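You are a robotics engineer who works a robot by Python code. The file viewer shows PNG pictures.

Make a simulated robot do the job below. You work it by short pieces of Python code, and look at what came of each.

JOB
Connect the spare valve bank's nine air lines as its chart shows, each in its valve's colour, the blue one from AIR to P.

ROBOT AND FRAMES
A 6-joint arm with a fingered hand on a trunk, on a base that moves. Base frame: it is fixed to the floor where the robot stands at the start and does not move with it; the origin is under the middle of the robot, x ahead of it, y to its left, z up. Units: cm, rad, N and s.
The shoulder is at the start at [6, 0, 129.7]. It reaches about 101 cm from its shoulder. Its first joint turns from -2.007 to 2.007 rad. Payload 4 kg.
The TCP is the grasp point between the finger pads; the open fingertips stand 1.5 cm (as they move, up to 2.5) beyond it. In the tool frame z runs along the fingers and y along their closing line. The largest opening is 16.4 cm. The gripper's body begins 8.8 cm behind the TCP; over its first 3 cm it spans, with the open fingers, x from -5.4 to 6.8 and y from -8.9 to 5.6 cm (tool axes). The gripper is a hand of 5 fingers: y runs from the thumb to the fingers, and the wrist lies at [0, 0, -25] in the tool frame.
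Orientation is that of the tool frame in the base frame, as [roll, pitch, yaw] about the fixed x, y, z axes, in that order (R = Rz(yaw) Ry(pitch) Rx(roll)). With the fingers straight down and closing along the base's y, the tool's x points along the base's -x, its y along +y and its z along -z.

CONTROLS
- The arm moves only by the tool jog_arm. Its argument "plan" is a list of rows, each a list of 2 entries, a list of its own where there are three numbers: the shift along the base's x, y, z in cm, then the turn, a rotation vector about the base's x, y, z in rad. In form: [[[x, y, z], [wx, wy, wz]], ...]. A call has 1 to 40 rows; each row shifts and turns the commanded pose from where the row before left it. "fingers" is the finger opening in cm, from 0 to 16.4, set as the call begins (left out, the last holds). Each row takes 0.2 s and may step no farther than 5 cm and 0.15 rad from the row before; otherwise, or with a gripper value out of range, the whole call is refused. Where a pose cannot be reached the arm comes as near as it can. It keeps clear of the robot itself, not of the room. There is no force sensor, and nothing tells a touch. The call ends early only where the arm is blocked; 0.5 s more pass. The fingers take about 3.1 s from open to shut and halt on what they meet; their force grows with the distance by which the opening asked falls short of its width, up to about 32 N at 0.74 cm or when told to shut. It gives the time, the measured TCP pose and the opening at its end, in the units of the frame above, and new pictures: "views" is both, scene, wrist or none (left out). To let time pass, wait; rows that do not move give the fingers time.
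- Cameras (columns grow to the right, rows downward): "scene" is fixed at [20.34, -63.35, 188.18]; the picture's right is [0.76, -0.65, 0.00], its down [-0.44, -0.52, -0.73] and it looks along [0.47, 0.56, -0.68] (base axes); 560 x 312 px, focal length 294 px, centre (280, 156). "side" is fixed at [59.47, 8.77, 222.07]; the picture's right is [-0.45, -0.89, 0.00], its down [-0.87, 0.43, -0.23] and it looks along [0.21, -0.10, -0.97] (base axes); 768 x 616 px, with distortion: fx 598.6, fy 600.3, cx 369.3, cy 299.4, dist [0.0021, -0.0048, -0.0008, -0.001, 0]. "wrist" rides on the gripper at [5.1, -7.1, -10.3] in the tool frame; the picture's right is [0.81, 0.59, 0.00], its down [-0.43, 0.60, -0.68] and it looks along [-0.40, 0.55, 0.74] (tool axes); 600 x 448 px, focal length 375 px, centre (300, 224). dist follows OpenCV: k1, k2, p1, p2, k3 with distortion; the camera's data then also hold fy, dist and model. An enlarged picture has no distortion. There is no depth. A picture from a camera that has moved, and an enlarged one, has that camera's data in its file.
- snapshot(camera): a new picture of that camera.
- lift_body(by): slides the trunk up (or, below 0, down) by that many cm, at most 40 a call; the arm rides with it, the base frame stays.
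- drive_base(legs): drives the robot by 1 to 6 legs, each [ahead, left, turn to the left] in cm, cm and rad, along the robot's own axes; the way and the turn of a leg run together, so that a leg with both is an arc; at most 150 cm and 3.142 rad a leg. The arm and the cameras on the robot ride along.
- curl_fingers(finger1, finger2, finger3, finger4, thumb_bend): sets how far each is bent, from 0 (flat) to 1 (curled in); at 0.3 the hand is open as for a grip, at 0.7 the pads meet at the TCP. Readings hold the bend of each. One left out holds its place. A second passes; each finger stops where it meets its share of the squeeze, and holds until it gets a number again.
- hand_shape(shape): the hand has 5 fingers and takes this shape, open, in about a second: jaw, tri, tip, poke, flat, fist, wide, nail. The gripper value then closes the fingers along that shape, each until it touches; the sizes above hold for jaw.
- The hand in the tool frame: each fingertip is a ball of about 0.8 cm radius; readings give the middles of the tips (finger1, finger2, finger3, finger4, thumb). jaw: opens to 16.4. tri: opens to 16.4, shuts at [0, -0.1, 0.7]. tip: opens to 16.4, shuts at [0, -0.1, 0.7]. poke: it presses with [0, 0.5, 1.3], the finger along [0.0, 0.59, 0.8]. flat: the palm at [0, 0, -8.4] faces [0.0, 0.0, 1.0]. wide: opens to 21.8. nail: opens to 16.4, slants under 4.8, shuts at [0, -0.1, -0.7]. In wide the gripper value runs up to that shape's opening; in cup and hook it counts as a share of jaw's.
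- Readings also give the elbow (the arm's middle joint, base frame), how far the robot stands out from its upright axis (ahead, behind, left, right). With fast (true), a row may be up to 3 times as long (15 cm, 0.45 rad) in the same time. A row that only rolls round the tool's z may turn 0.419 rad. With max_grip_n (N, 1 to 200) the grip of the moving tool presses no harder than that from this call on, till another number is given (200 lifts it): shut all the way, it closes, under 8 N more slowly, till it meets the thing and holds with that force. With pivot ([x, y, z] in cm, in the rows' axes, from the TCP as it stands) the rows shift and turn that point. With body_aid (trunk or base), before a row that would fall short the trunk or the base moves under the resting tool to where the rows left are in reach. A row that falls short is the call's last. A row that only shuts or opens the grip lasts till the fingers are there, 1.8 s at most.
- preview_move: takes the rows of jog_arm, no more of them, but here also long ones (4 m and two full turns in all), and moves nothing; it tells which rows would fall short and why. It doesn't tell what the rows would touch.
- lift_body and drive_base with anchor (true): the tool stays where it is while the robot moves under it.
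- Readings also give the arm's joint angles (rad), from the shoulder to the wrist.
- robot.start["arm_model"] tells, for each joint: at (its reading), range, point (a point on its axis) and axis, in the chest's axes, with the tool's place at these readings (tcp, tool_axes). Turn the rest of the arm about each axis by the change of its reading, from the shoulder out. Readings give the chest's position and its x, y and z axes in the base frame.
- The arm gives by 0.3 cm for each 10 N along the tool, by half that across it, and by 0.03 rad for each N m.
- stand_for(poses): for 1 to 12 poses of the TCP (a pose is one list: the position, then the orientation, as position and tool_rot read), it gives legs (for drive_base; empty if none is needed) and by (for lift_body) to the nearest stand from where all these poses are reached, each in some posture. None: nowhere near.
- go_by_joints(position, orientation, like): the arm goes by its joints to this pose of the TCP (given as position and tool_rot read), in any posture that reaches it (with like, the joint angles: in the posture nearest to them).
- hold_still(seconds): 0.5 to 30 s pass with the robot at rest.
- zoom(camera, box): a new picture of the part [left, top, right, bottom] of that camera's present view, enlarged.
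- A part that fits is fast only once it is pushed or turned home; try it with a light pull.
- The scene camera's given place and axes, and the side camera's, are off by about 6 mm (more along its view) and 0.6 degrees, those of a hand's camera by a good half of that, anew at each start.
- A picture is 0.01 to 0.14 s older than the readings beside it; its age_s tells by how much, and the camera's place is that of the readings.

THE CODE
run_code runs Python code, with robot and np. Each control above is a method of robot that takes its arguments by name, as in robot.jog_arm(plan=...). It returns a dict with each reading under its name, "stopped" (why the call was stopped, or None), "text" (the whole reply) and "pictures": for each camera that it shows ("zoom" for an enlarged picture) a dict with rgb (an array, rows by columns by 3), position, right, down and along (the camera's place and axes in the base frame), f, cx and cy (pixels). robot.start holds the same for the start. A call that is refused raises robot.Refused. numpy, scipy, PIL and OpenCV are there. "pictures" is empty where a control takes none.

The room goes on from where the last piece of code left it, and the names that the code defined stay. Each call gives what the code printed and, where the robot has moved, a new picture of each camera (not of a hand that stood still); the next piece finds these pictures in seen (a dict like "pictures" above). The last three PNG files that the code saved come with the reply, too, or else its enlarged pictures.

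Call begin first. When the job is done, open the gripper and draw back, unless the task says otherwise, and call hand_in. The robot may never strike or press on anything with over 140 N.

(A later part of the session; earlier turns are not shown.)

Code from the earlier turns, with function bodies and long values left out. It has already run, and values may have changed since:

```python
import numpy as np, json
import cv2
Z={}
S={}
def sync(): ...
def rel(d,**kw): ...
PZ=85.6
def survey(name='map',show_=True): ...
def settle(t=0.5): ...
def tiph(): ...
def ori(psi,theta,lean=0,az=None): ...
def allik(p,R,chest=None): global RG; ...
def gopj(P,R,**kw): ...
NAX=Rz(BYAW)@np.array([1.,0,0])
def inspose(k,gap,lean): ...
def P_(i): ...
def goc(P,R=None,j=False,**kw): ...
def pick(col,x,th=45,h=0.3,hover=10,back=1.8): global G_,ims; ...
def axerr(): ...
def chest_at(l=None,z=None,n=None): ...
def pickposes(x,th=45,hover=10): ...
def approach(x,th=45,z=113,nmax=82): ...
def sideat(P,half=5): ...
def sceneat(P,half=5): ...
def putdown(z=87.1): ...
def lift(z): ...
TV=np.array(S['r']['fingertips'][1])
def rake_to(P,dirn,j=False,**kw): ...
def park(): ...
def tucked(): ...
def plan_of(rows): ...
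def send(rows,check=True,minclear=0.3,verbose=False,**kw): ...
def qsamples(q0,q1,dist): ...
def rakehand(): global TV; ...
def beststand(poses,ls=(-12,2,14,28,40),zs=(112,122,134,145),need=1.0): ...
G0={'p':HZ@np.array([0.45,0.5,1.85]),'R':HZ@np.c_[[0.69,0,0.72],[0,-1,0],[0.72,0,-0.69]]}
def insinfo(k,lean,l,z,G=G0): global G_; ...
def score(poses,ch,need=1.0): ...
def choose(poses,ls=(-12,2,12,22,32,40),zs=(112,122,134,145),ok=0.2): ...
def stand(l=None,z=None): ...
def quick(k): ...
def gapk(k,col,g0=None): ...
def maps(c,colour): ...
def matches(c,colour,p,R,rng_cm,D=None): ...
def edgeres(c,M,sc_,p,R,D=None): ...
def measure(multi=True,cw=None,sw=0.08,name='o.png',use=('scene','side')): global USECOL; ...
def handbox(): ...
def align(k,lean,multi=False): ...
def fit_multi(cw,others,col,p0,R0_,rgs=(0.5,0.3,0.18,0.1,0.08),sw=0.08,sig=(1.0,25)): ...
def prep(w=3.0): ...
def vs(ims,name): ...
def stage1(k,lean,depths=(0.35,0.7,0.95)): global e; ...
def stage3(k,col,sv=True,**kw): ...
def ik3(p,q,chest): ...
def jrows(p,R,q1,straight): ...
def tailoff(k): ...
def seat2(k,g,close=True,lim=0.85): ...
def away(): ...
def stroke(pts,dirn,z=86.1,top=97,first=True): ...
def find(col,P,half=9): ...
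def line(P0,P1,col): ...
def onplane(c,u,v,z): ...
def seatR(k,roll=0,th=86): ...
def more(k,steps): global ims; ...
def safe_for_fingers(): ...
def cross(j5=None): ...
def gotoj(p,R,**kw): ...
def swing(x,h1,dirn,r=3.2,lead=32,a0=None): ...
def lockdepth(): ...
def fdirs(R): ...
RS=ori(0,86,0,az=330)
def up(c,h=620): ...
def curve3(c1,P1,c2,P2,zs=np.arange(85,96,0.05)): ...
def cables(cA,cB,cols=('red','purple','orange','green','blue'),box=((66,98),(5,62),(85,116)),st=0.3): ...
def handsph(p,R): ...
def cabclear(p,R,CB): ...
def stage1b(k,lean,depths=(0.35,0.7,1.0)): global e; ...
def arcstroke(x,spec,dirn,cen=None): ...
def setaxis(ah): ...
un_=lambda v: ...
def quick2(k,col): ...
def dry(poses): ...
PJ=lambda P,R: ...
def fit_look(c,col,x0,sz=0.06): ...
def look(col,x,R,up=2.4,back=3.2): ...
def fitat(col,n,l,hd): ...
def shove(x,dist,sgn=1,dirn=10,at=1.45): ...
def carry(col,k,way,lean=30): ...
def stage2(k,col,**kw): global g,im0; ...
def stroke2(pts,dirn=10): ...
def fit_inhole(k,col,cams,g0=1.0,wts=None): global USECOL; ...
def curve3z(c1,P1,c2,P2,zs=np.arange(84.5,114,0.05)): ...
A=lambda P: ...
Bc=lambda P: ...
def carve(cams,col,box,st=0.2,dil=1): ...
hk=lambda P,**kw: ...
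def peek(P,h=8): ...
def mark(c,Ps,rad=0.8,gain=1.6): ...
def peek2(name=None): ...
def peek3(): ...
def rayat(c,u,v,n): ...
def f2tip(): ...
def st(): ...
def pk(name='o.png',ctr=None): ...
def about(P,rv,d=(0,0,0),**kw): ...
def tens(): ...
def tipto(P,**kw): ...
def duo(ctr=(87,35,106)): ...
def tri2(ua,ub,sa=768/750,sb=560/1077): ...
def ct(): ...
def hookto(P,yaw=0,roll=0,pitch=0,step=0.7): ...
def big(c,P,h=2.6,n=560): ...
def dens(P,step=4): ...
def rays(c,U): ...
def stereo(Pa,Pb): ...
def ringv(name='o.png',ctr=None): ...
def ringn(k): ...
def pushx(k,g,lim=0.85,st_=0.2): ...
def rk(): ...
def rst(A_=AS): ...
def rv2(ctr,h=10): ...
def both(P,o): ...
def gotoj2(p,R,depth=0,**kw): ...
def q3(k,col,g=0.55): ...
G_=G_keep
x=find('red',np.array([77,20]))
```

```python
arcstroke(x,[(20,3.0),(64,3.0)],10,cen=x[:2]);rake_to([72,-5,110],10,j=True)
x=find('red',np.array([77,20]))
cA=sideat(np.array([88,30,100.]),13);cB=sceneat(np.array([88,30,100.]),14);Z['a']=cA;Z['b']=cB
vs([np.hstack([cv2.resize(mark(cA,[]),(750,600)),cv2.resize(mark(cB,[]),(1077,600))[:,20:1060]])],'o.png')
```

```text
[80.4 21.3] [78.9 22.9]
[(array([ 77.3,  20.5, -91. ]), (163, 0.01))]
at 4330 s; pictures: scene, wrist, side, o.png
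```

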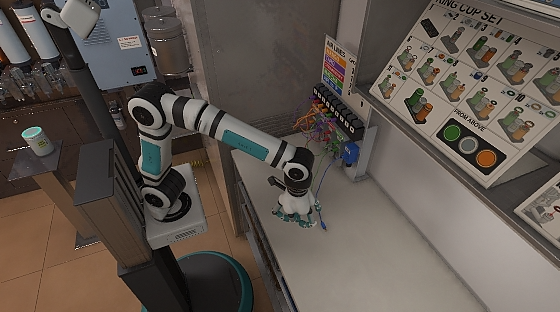

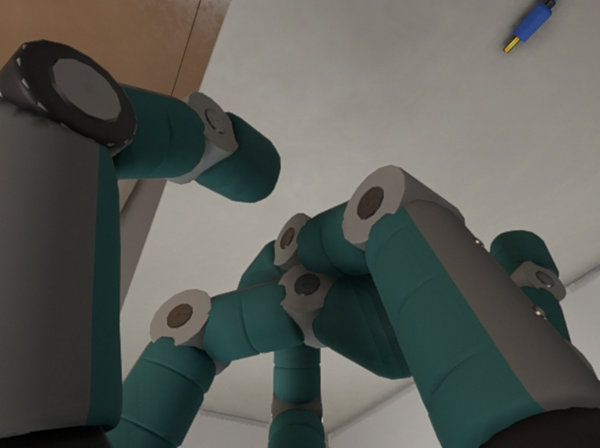

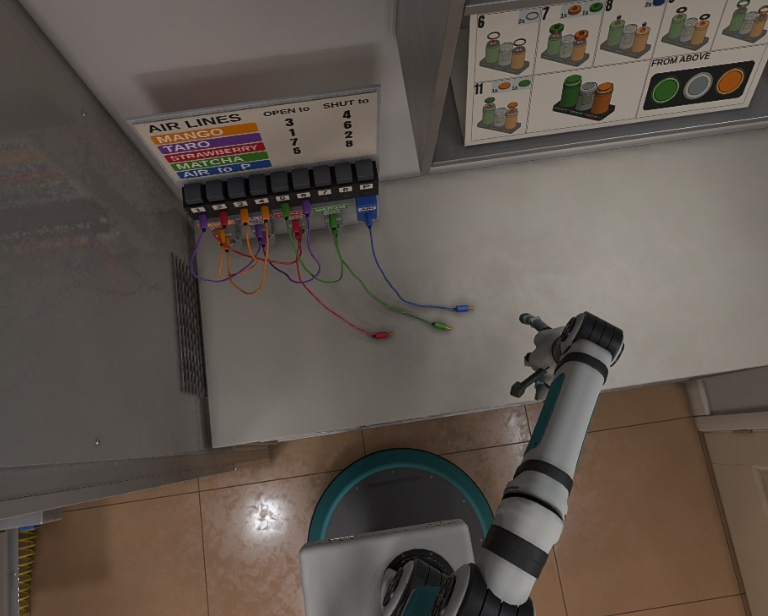

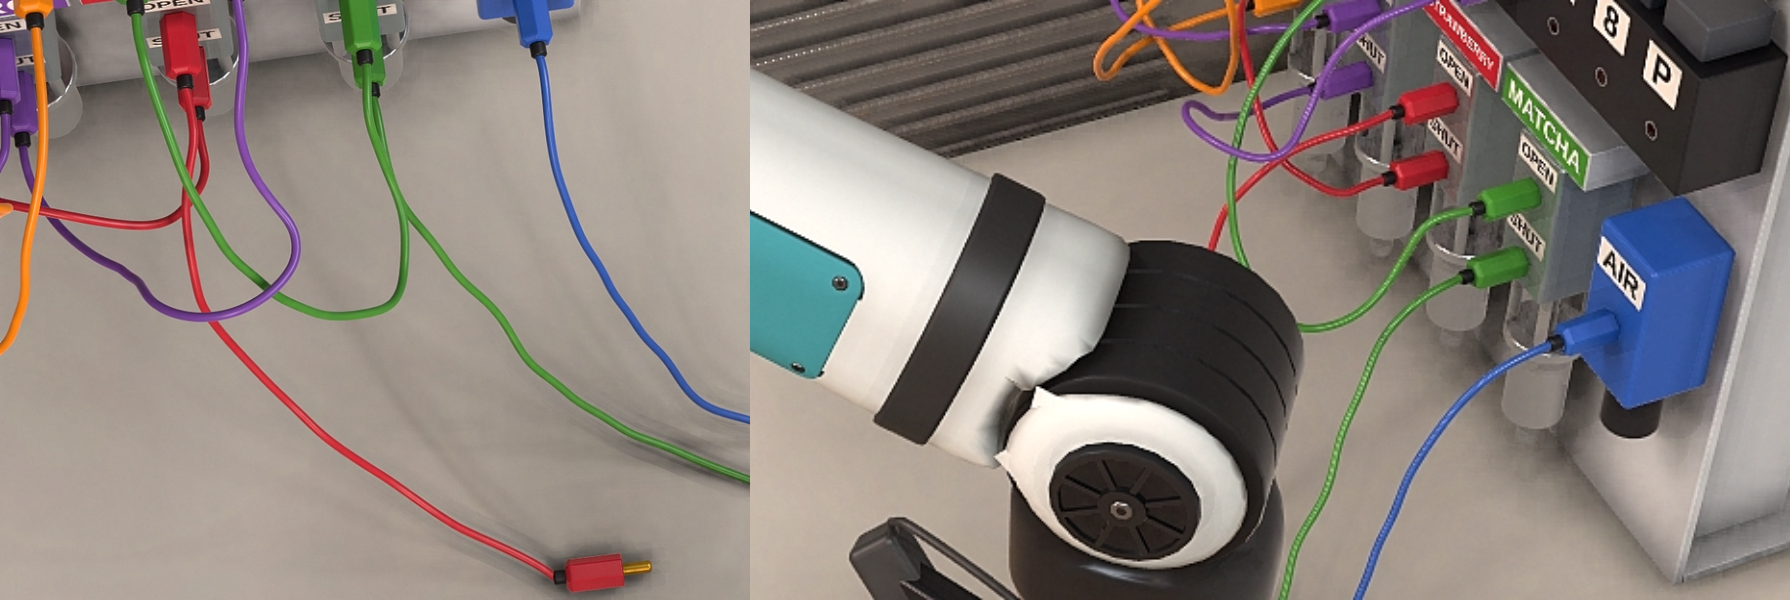

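```python
xr=x.copy();xg=find('green',np.array([77,7]))
arcstroke(xg,[(20,3.0),(61,3.0)],10,cen=xg[:2]);rake_to([72,-12,110],10,j=True)
out=survey()
for i,(col,xx,qq) in enumerate(out):
    print(col,[(l,z,round(float(score(pickposes(xx,hover=8),chest_at(l,z))),2)) for l in (2,12,22,32) for z in (112,122)])
for k in ('7','8','P'):
    print(k,[(l,z,(lambda r:r and tuple(float(v) if v is not None else None for v in r))(insinfo(k,30,l,z))) for l in (12,22,32) for z in (112,122)])
```

```text
[(array([  77.1,    6.9, -112.7]), (157, 0.009))]
[79.9  7.9] [78.6  9.5]
0 blue [80.78  1.  ] -93.6 (155, 0.011)
1 green [76.66  7.41] -110.2 (159, 0.013)
2 red [77.31 20.45] -91.0 (163, 0.013)
blue [(2, 112, 0.22), (2, 122, 0.32), (12, 112, 0.34), (12, 122, 0.43), (22, 112, 0.45), (22, 122, 0.53), (32, 112, 0.56), (32, 122, 0.62)]
green [(2, 112, -0.02), (2, 122, 0.1), (12, 112, 0.11), (12, 122, 0.22), (22, 112, 0.22), (22, 122, 0.32), (32, 112, 0.31), (32, 122, 0.41)]
red [(2, 112, -0.0), (2, 122, 0.11), (12, 112, 0.15), (12, 122, 0.26), (22, 112, 0.28), (22, 122, 0.39), (32, 112, 0.4), (32, 122, 0.49)]
7 [(12, 112, (0.24, 0.47, 4.1, 0.42, 7.3)), (12, 122, (0.23, 0.53, 4.1, 0.39, 7.3)), (22, 112, (0.41, 0.45, 4.1, 0.33, 7.3)), (22, 122, (0.38, 0.5, 4.1, 0.3, 7.3)), (32, 112, (0.59, 0.48, 4.1, 0.31, 7.3)), (32, 122, (0.52, 0.55, 4.1, 0.28, 7.3))]
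8 [(12, 112, (0.31, 0.46, 4.0, 0.38, 7.3)), (12, 122, (0.29, 0.51, 4.0, 0.35, 7.3)), (22, 112, (0.48, 0.46, 4.0, 0.31, 7.3)), (22, 122, (0.43, 0.51, 4.0, 0.28, 7.3)), (32, 112, (0.65, 0.51, 4.0, -0.09, 7.3)), (32, 122, (0.58, 0.59, 4.0, -0.08, 7.3))]
P [(12, 112, (0.38, 0.45, 3.9, 0.34, 7.3)), (12, 122, (0.35, 0.5, 3.9, 0.31, 7.3)), (22, 112, (0.55, 0.47, 3.9, 0.31, 7.3)), (22, 122, (0.49, 0.54, 3.9, 0.28, 7.3)), (32, 112, (0.71, 0.55, 3.9, 0.03, 7.3)), (32, 122, (0.63, 0.64, 3.9, -0.02, 7.3))]
at 4344 s; pictures: scene, wrist, side, map.png
```

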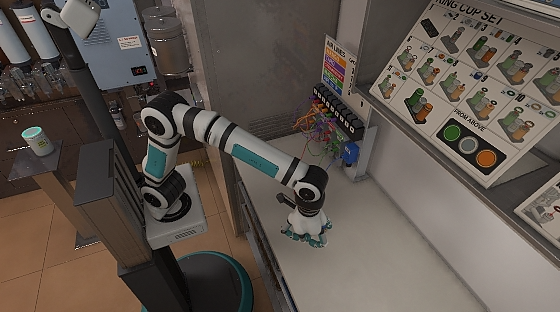

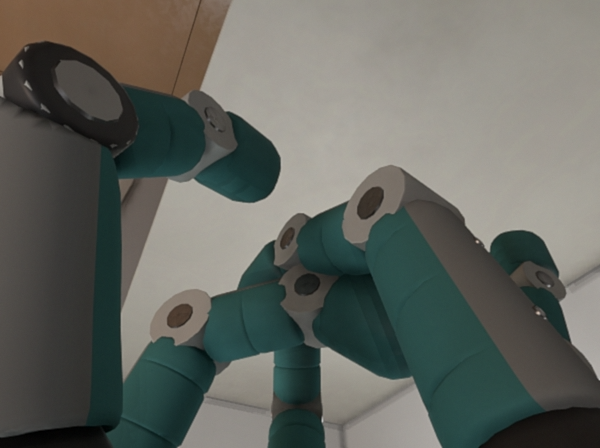

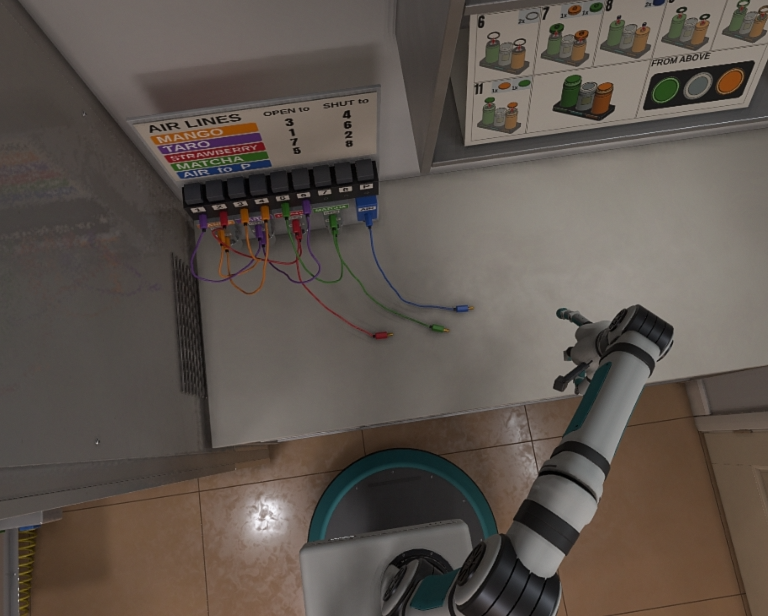

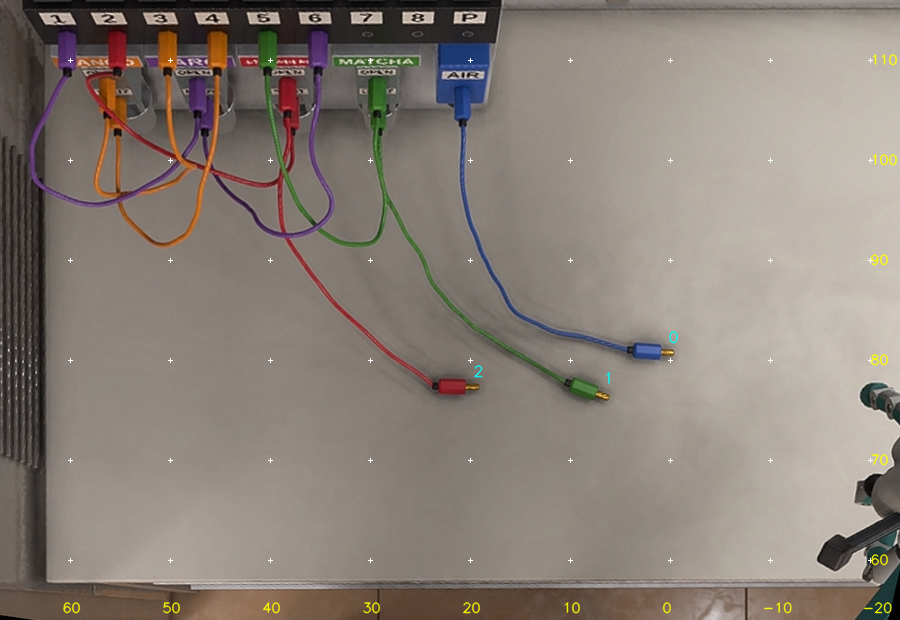

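```python
xg=P_(1);xr=P_(2)
arcstroke(xg,[(-143,3.9),(-103,3.9)],10);rake_to([72,-12,110],10,j=True)
xg=find('green',np.array([77,7]));vs([up(sideat(np.array([79,12,PZ]),13),500)],'o.png')
```

```text
[74.7  8.2] [76.9  6.7]
[(array([ 78.2,   7.5, -99.4]), (155, 0.009))]
at 4357 s; pictures: scene, wrist, side, o.png
```

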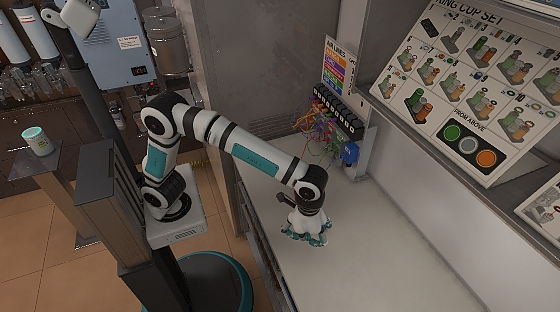

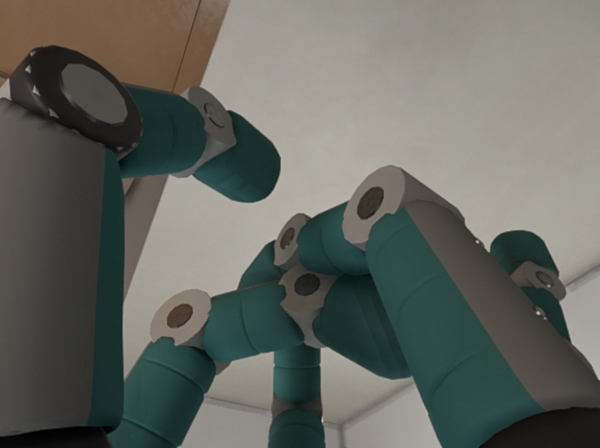

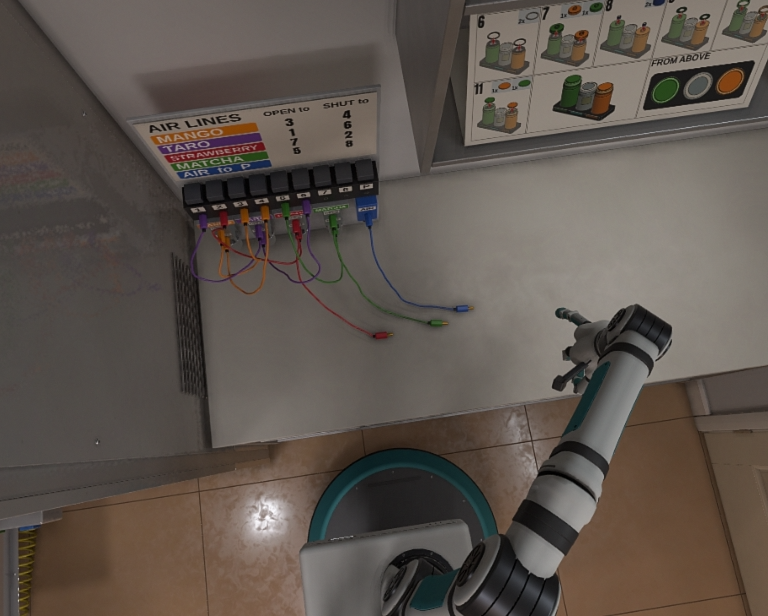

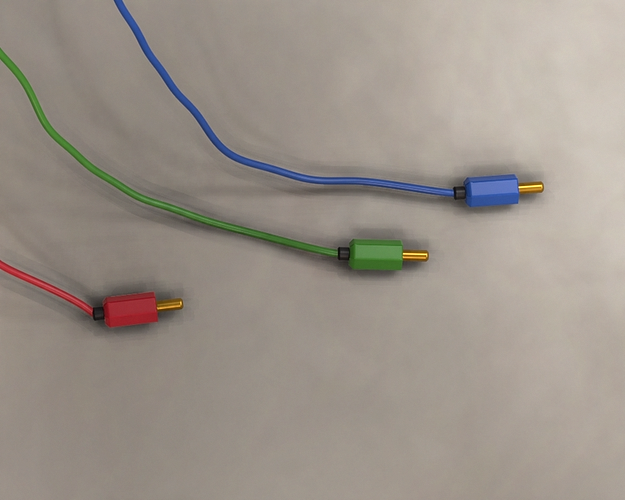

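```python
x=xr.copy()
gopj([76,0,112],ori(-35,25,5),spin=True)
stand(22,122);prep(3.0);settle();sync();print(S['chest'][0],S['q'])
for P,o in [([74,24,104],(-87,45,5)),([77,22,86],(-87,45,5)),([77,21,96],(-78,45,5)),([80,22,104],(-50,45,5)),([84,22,112],(-26,45,8))]: both(P,o)
G_keep=G_;G_=G0
for g_ in (7,-1):
    p,R=inspose('7',g_,30);q1,q2,e=allik(p,R,S['chest']);print(q1.round(2),q2[4:].round(2),(p+R@[5.1,-7.1,-10.3]).round(1))
G_=G_keep
```

```text
chest [ 20.57  22.17 121.84] None
f1[-1.23, 0.99, -2.68] f2[1.86, 1.45, -0.62] f3[-0.65, 2.21, -0.81] f4[2.14, 0.12, -5.12] th[-0.76, -2.16, -0.69] [0.89, 0.68, 0.69, 1.0, 0.58]
[ 20.569  22.173 121.84 ] [ 0.422  0.051  0.     1.929 -0.002  0.719  1.468]
[74, 24, 104] (-87, 45, 5) [-0.87  1.12 -2.5 ] [ 2.27 -1.12  0.64] True True
[77, 22, 86] (-87, 45, 5) [-1.04  0.94 -2.27] [ 2.1  -0.94  0.87] True True
[77, 21, 96] (-78, 45, 5) [-1.1   0.92 -2.42] [ 2.04 -0.92  0.72] True True
[80, 22, 104] (-50, 45, 5) [-1.39  0.68 -2.65] [ 1.75 -0.68  0.49] True True
[84, 22, 112] (-26, 45, 8) [-1.48  0.31 -3.03] [ 1.66 -0.31  0.11] False True
[ 0.04  0.31  0.    2.03  1.73  0.39 -0.11] [-1.41 -0.39  3.03] [ 85.2  32.1 126. ]
[0.03 0.49 0.   1.75 1.49 0.38 0.15] [-1.65 -0.38 -3.  ] [ 93.2  32.1 126. ]
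at 4382 s; pictures: scene, wrist, side
```

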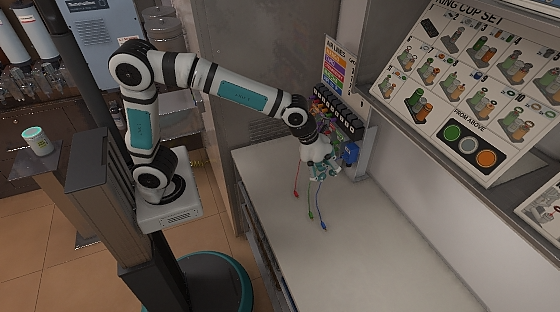

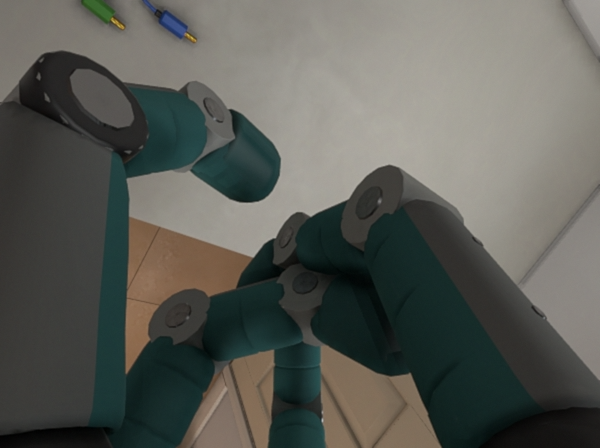

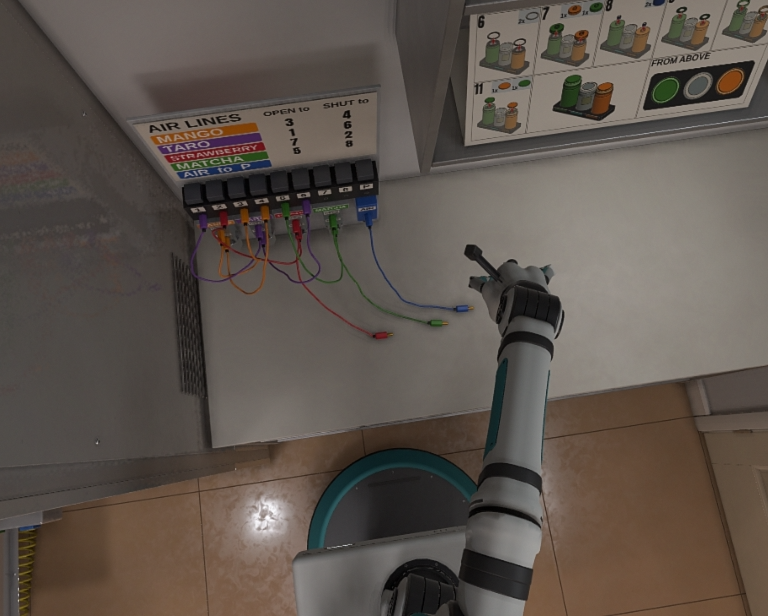

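```python
gopj([79,10,119],ori(-40,25,5));cross(1.75);gopj([75,18,110],ori(-60,45,5));print(S['q'])
approach(x,z=104,nmax=74);print(S['q'])
pick('red',x,h=0.37,side=0,hover=8,back=1.75)
```

```text
crossed [ 1.785 -0.136 -0.061]
[-0.246  0.195  0.     2.232  1.96  -0.806  0.363]
[-0.391  0.511  0.     1.951  2.276 -1.119  0.642]
look [ 77.3   20.47  85.74 -91.33   0.48   0.78] (117, 0.005)
down [-0.01 -0.19 -0.11] f1[-1.15, 0.91, -2.74] f2[1.86, 1.45, -0.62] f3[-0.65, 2.21, -0.81] f4[2.22, -0.03, -5.19] th[-0.76, -2.16, -0.69]
closed f1[-1.15, 0.88, -2.67] f2[0.97, 0.81, -0.17] f3[-0.35, 1.73, -0.06] f4[2.22, -0.03, -5.19] th[-0.23, -0.68, 0.07]
lifted f1[-1.15, 0.88, -2.67] f2[0.94, 0.6, -0.19] f3[-0.35, 1.72, 0.25] f4[2.22, -0.03, -5.19] th[-0.12, -0.48, 0.09]
measure: face [76.88 19.9  89.95] axis [ 0.037 -0.997 -0.069] | hand [0.55 0.75 2.02] [0.66 0.02 0.75] alpha 41 [71, 85, 71] [ 0.07  0.05 -0.03]
at 4408 s; pictures: scene, wrist, side, look.png, o.png
```

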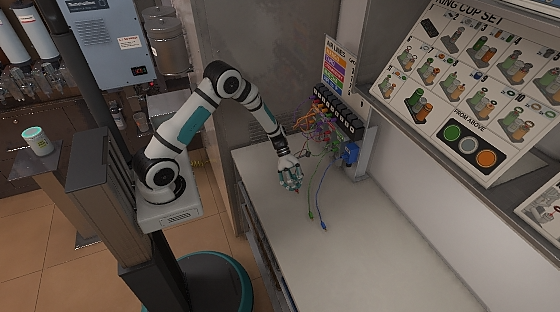

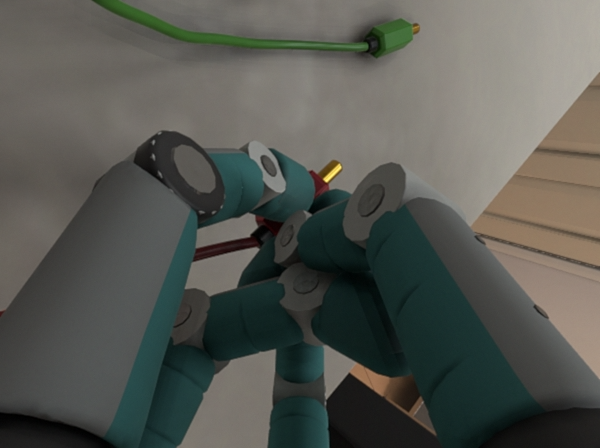

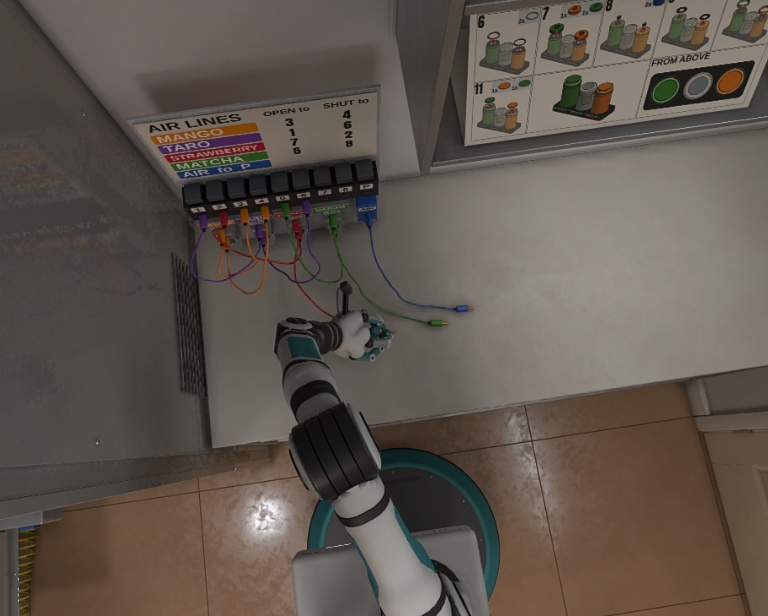

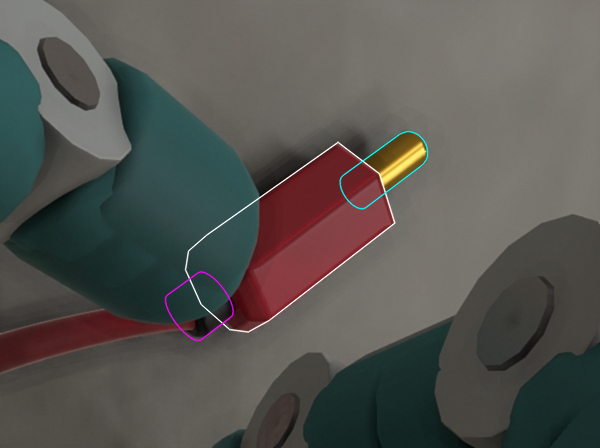

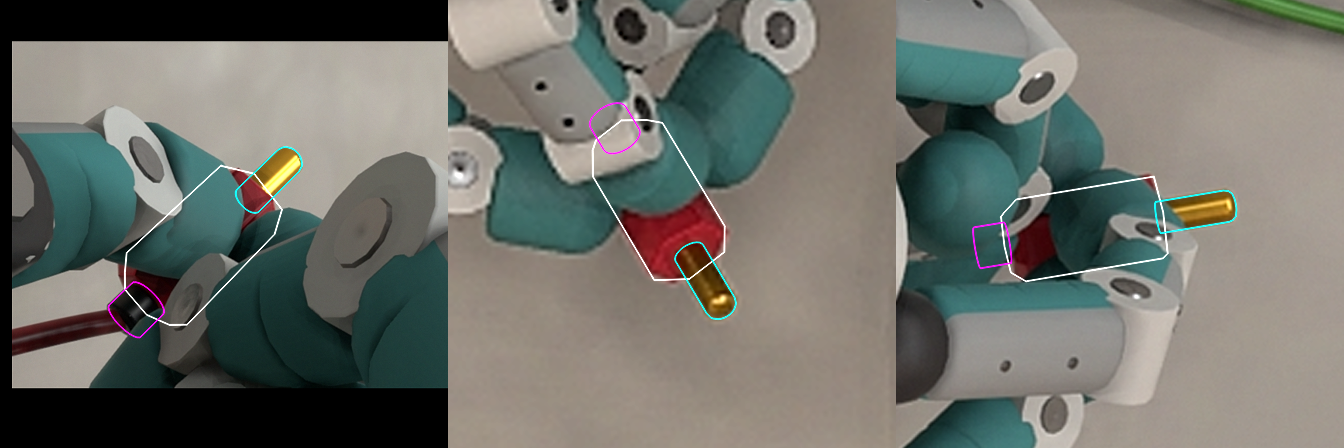

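```python
carry('red','7',[([77,22,96],(-78,45,5)),([80,22,104],(-50,45,5)),([84,23,112],(-26,45,8))])
e=align('7',30);print(e.round(2),axerr().round(1),tiph())
a=np.hstack(G_['ims']);cB=sceneat(np.array([90,31,106.]),10);cA=sideat(np.array([90,31,106.]),10)
vs([a[40:400],np.hstack([up(cB,400),up(cA,400)])],'o.png')
```

```text
[-0.33   0.67   0.     1.96   2.054 -0.929  0.723]
[-0.272  0.391  0.     2.154  1.749 -0.684  0.487]
[-0.136  0.187  0.     2.176  1.67  -0.325  0.11 ]
measure: face [ 85.87  21.28 111.15] axis [ 0.888 -0.457 -0.049] | hand [0.56 0.7  1.91] [0.67 0.02 0.74] alpha 42 [83, 79, 49] [-0.01 -0.01  0.04]
dep 13.750236729287082
f1[-1.15, 0.88, -2.67] f2[0.84, 0.71, -0.24] f3[-0.35, 1.72, 0.25] f4[2.22, -0.03, -5.19] th[-0.13, -0.39, 0.14]
measure: face [ 92.35  28.46 113.81] axis [1.    0.003 0.009] | hand [0.56 0.7  1.91] [0.67 0.02 0.74] alpha 42 [92, 0, 89] [-0.09  0.   -0.03]
[ 0.052  0.286  0.     2.049  1.798  0.389 -0.215] f1[-1.15, 0.88, -2.67] f2[0.84, 0.71, -0.24] f3[-0.35, 1.72, 0.25] f4[2.22, -0.03, -5.19] th[-0.12, -0.54, 0.1]
holes ['7'] [-0.03 -0.05 -0.02] 0.1
measure: face [ 95.44  29.43 112.78] axis [ 1.     0.003 -0.002] | hand [0.56 0.7  1.91] [0.67 0.02 0.74] alpha 42 [90, 0, 64] [-0.02  0.01 -0.01]
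  tip-hole [-3.95 -0.09 -0.08]
holes ['7'] [-0.01  0.03 -0.02] 0.1
measure: face [ 97.71  29.55 112.88] axis [ 1.    -0.     0.003] | hand [0.58 0.7  1.9 ] [0.68 0.02 0.74] alpha 43 [89, 0, 56] [-0.03  0.   -0.01]
  tip-hole [-1.68  0.02  0.03]
no holes
measure: face [ 98.91  29.5  112.92] axis [ 1.    -0.005  0.006] | hand [0.58 0.71 1.89] [0.68 0.02 0.73] alpha 43 [71, 0, 50] [-0.05 -0.04 -0.02]
  tip-hole [-0.48 -0.04  0.07]
axis err [-0.   0.3  0.5] [ 0.026  0.449  0.     1.826  1.648  0.361 -0.035]
[-0.48 -0.04  0.07] [-0.   0.3  0.5] f1[-1.15, 0.88, -2.67] f2[0.84, 0.71, -0.24] f3[-0.35, 1.72, 0.25] f4[2.22, -0.03, -5.19] th[-0.14, -0.47, 0.12]
at 4420 s; pictures: scene, wrist, side, o.png
```

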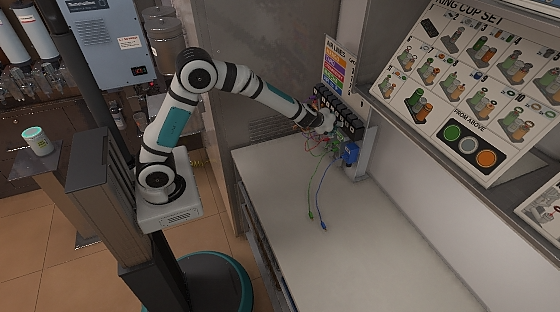

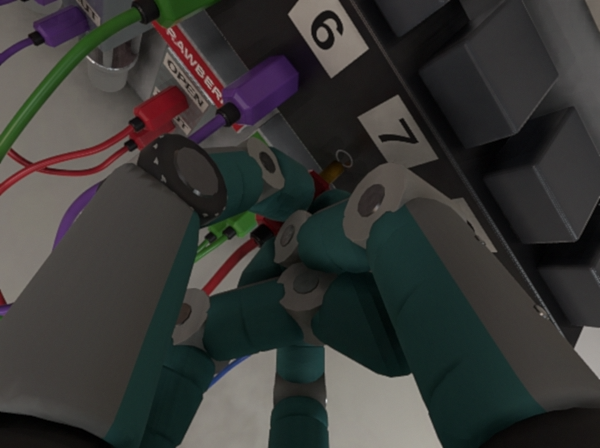

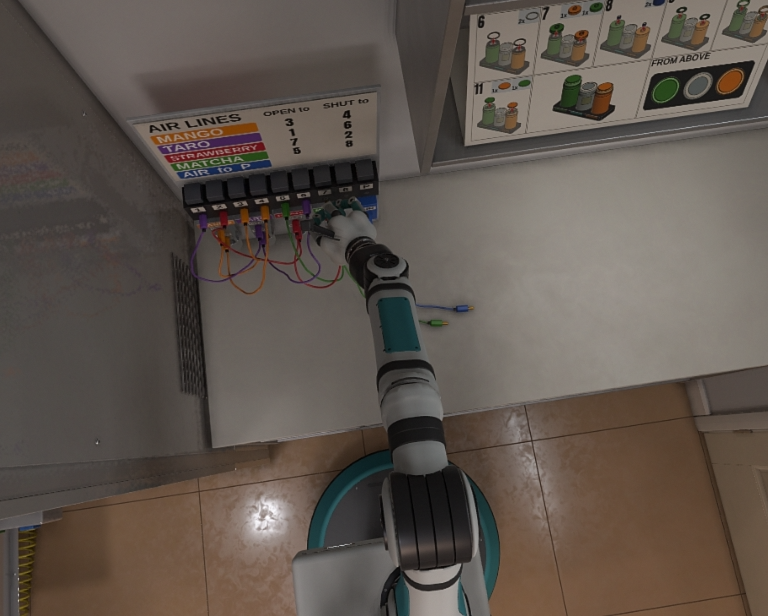

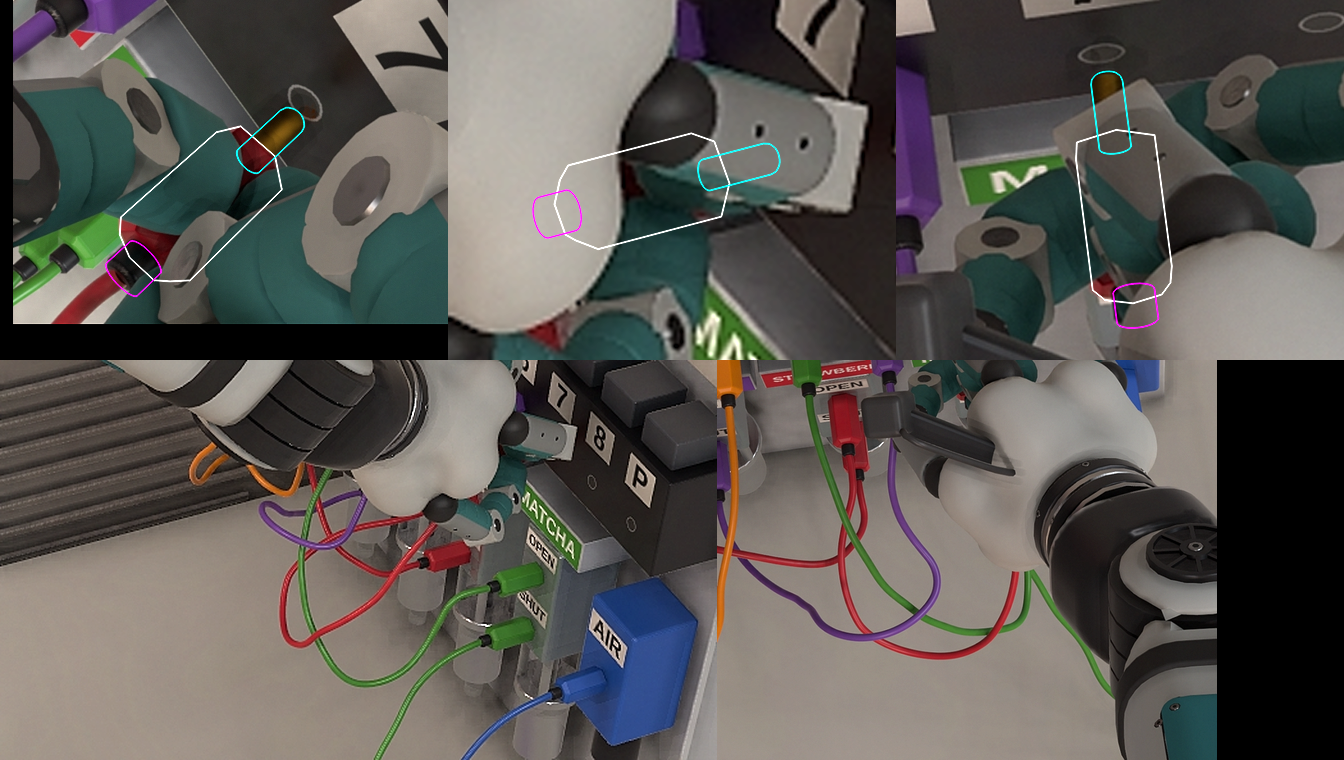

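```python
rel([0,-e[1],-e[2]]);ims=[]
rel(NAX*(0.35-e[0]),step=0.25);ims.append(q3('7','red',1.05))
rel(NAX*0.3,step=0.15);ims.append(q3('7','red',0.75))
vs(ims,'o.png')
```

```text
dev [ 0.04 -0.06 -0.03]  f2[0.84, 0.71, -0.24] f3[-0.35, 1.72, 0.25] f ] th[-0.23, -0.45, 0.14] hand depth [ 0.41 -0.   -0.03]
dev [-0.05 -0.01 -0.04]  f2[0.84, 0.71, -0.24] f3[-0.35, 1.72, 0.25] f 9] th[-0.1, -0.47, 0.02] hand depth [ 0.61  0.04 -0.04]
at 4422 s; pictures: scene, wrist, side, o.png
```

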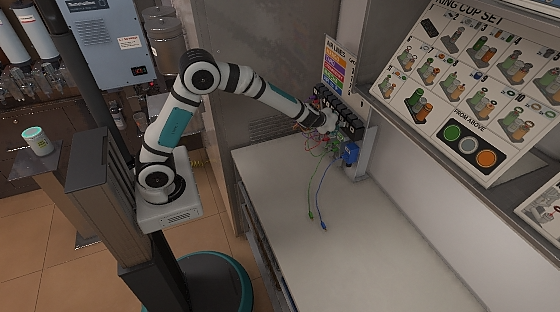

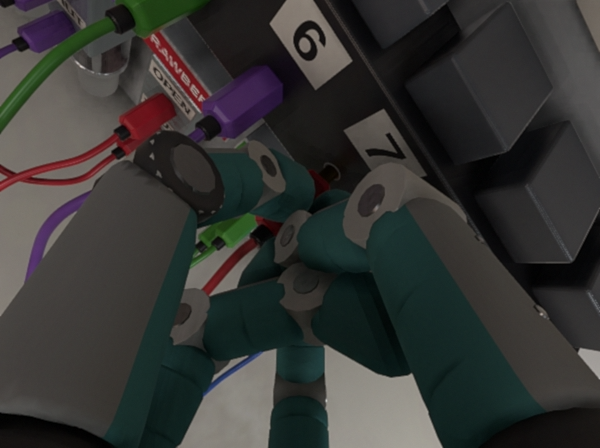

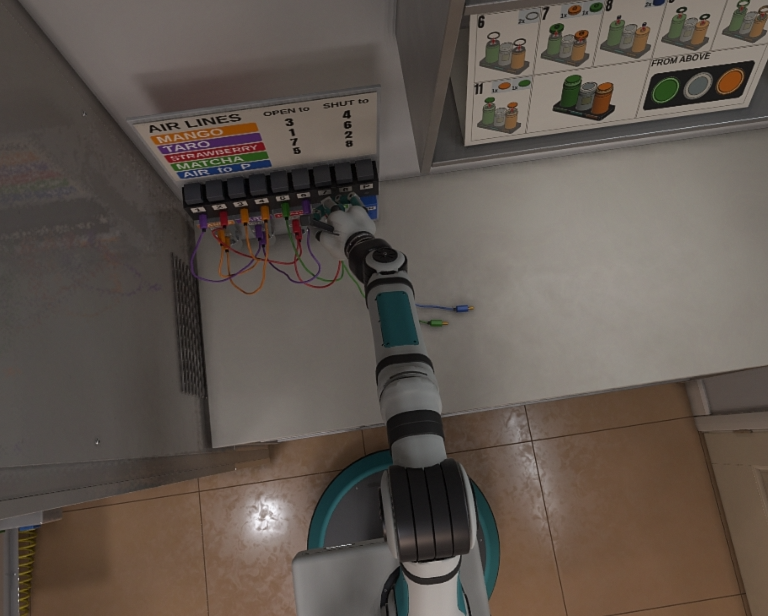

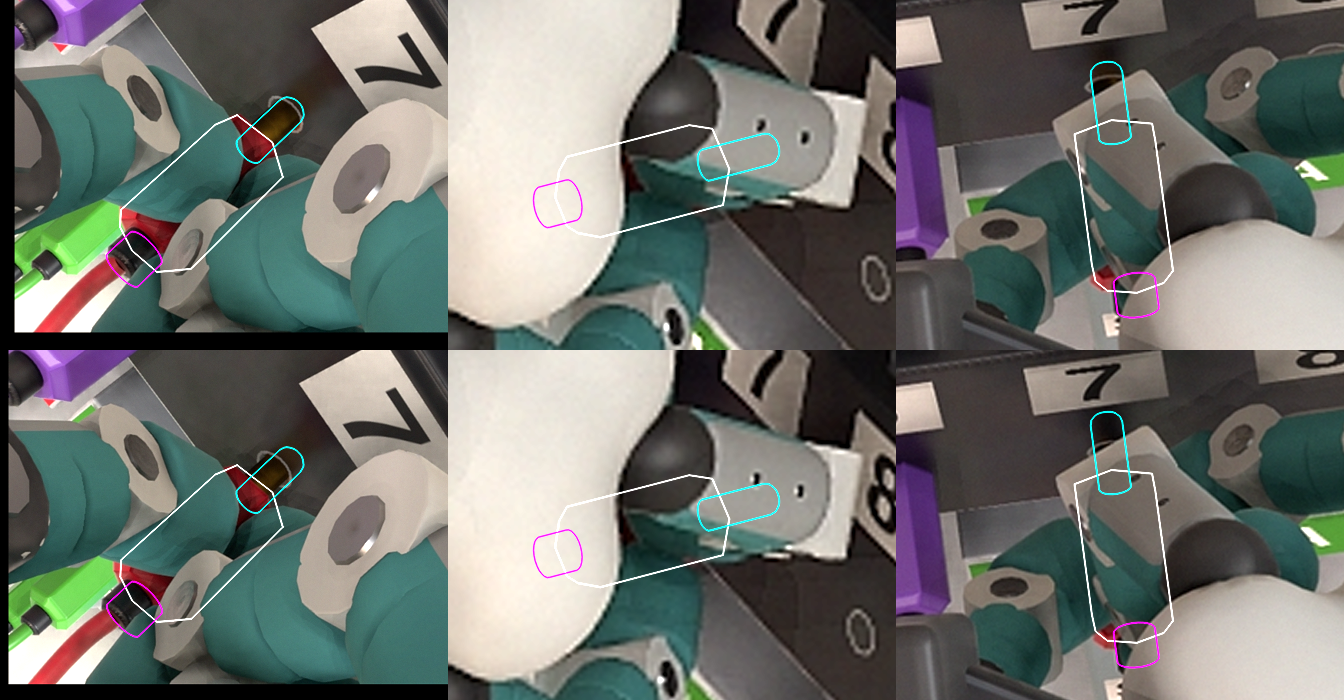

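```python
rel([0.05,-0.08,0.02]);rel(NAX*0.2,step=0.1);settle();vs([q3('7','red',0.55)],'o.png')
```

```text
dev [-0.01 -0.14 -0.06]  f2[0.84, 0.71, -0.24] f3[-0.35, 1.72, 0.25] f ] th[-0.24, -0.58, 0.08] hand depth [ 0.9  -0.17 -0.04]
at 4424 s; pictures: scene, wrist, side, o.png
```

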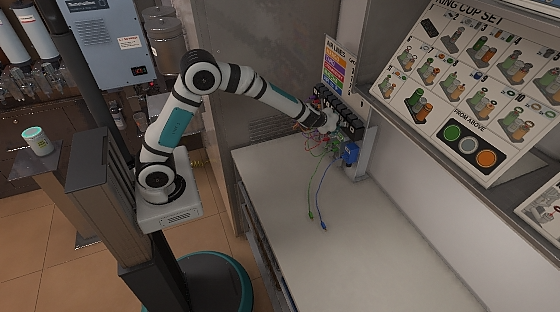

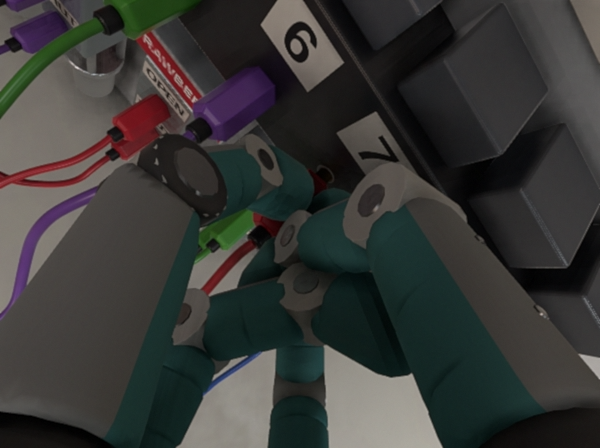

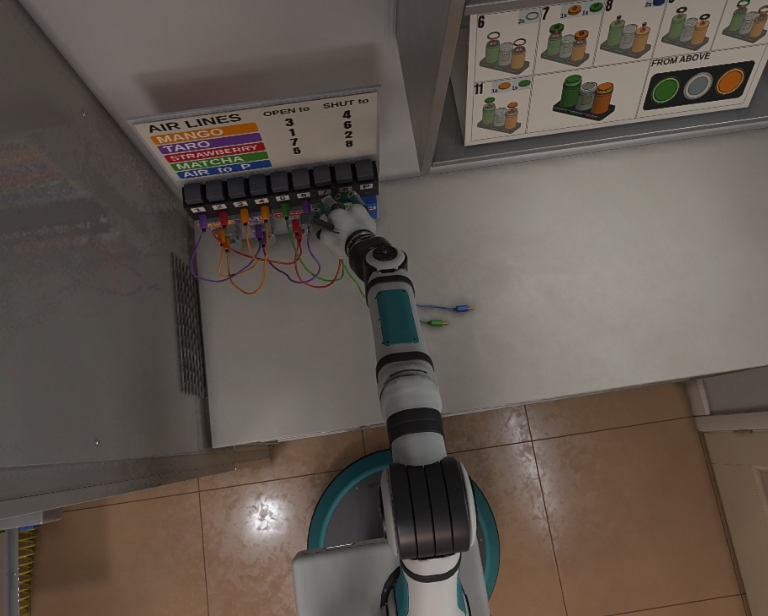

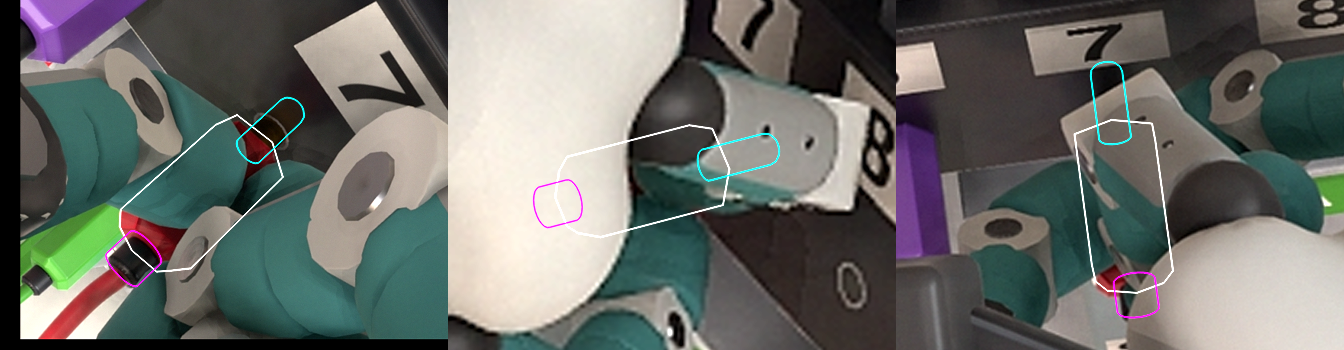

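```python
stage2('7','red',R=RS)
```

```text
f1[-1.25, 0.73, -2.69] f2[1.82, 1.42, 0.33] f3[-0.88, 2.7, 0.6] f4[2.22, -0.03, -5.19] th[-0.8, -2.33, 0.28] [ 0.02 -0.1  -0.17]
gap 7 (np.float64(0.65), 77, array([ 0.3,  3.5, 35. ]))
no holes
ring [-5.48 -0.02  0.04] [-0.155  0.572  0.     2.114  0.18  -1.054  2.019]
no holes
ring [-2.51  0.01  0.04] [0.07 0.03 0.01] f1[2.7, -0.92, 0.57] f2[1.82, 2.19, 0.6] f3[-1.52, 2.12, 0.61] f4[-2.77, -0.92, 0.78] th[0.06, -2.84, 0.66]
at 4450 s; pictures: scene, wrist, side, o.png
```

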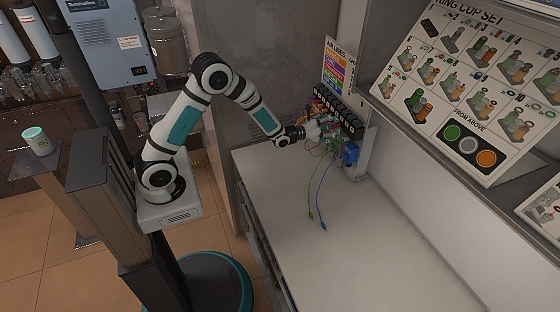

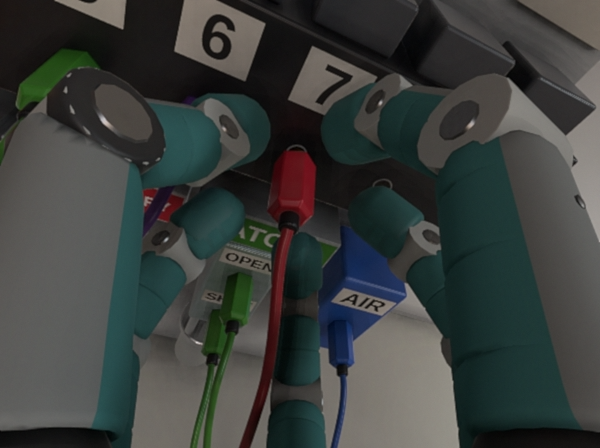

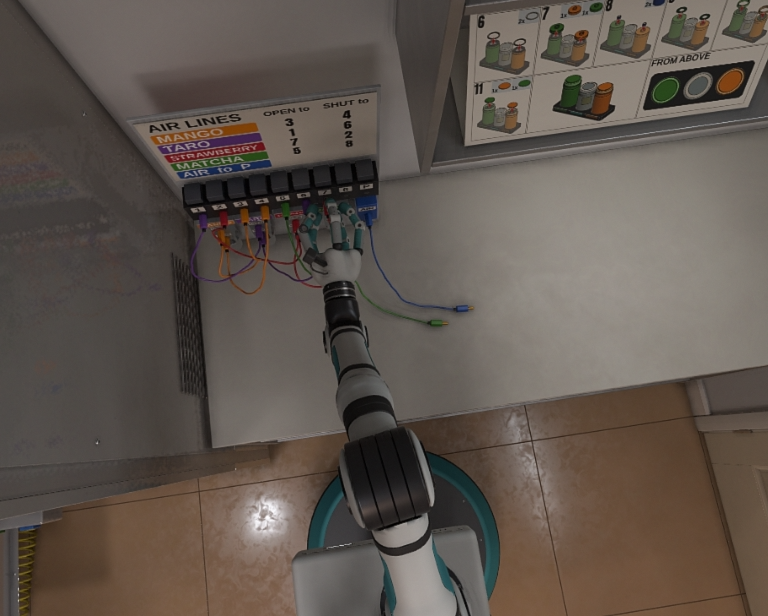

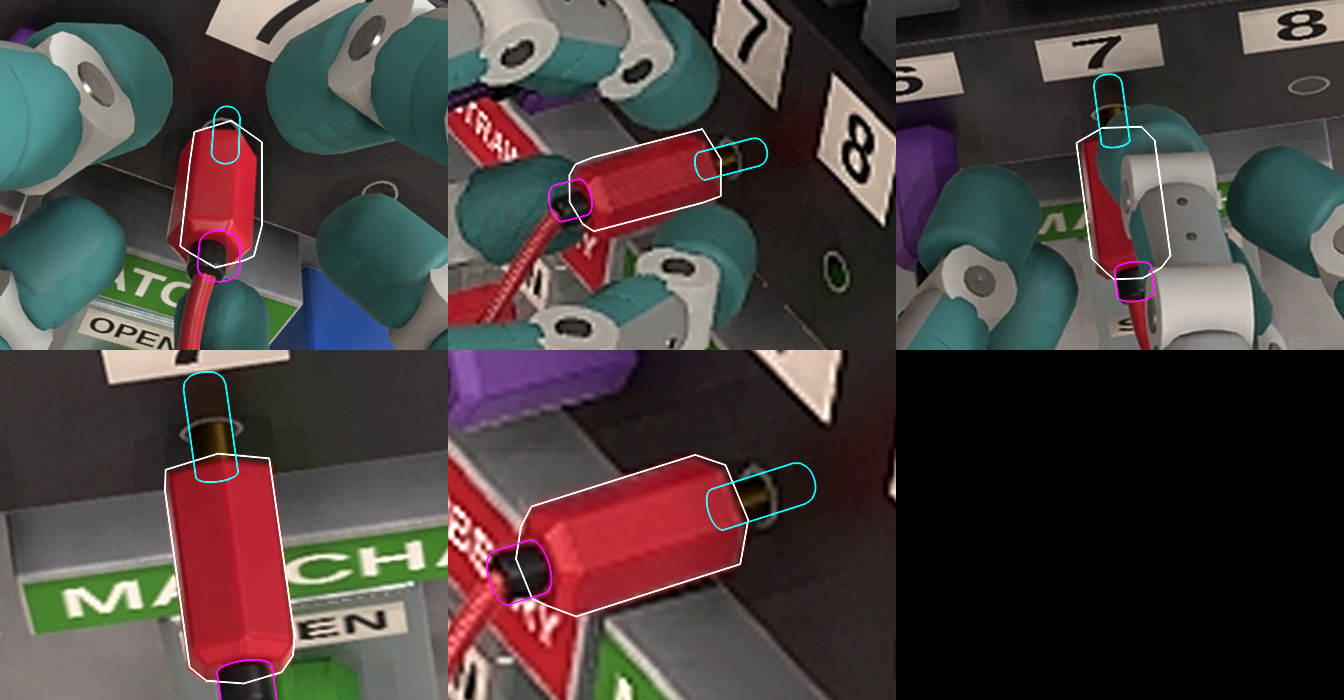

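```python
stage3('7','red',sv=False)
```

```text
closed [1.01 1.13 1.48 1.49 1.1 ] tail off [-0.08 -0.23]
  now [-0.05 -0.18]
push (moved, give) [(0.08, -0.12), (0.21, -0.19), (0.3, -0.3), (0.37, -0.43), (0.41, -0.59), ('w90', 0.42, -0.58), ('w180', 0.47, -0.53), ('w270', 0.47, -0.53), ('w0', 0.5, -0.5), ('w90', 0.54, -0.46), (0.54, -0.46), (0.93, -0.27), (0.94, -0.46), (0.96, -0.64), (0.98, -0.82), (0.99, -1.01)]
rest 0.94 pulled 0.92 back 0.93
gap 7 (np.float64(-0.02), 105, array([ 0.4, -3.9, 52.4]))
dict_keys(['GS', 'GO', 'MS', 'MO', 'TO', '1', 'SS', '2', '3', '4', 'SO', '5', 'TS', '6', 'AIR', '7'])
at 4477 s; pictures: scene, wrist, side, o.png
```

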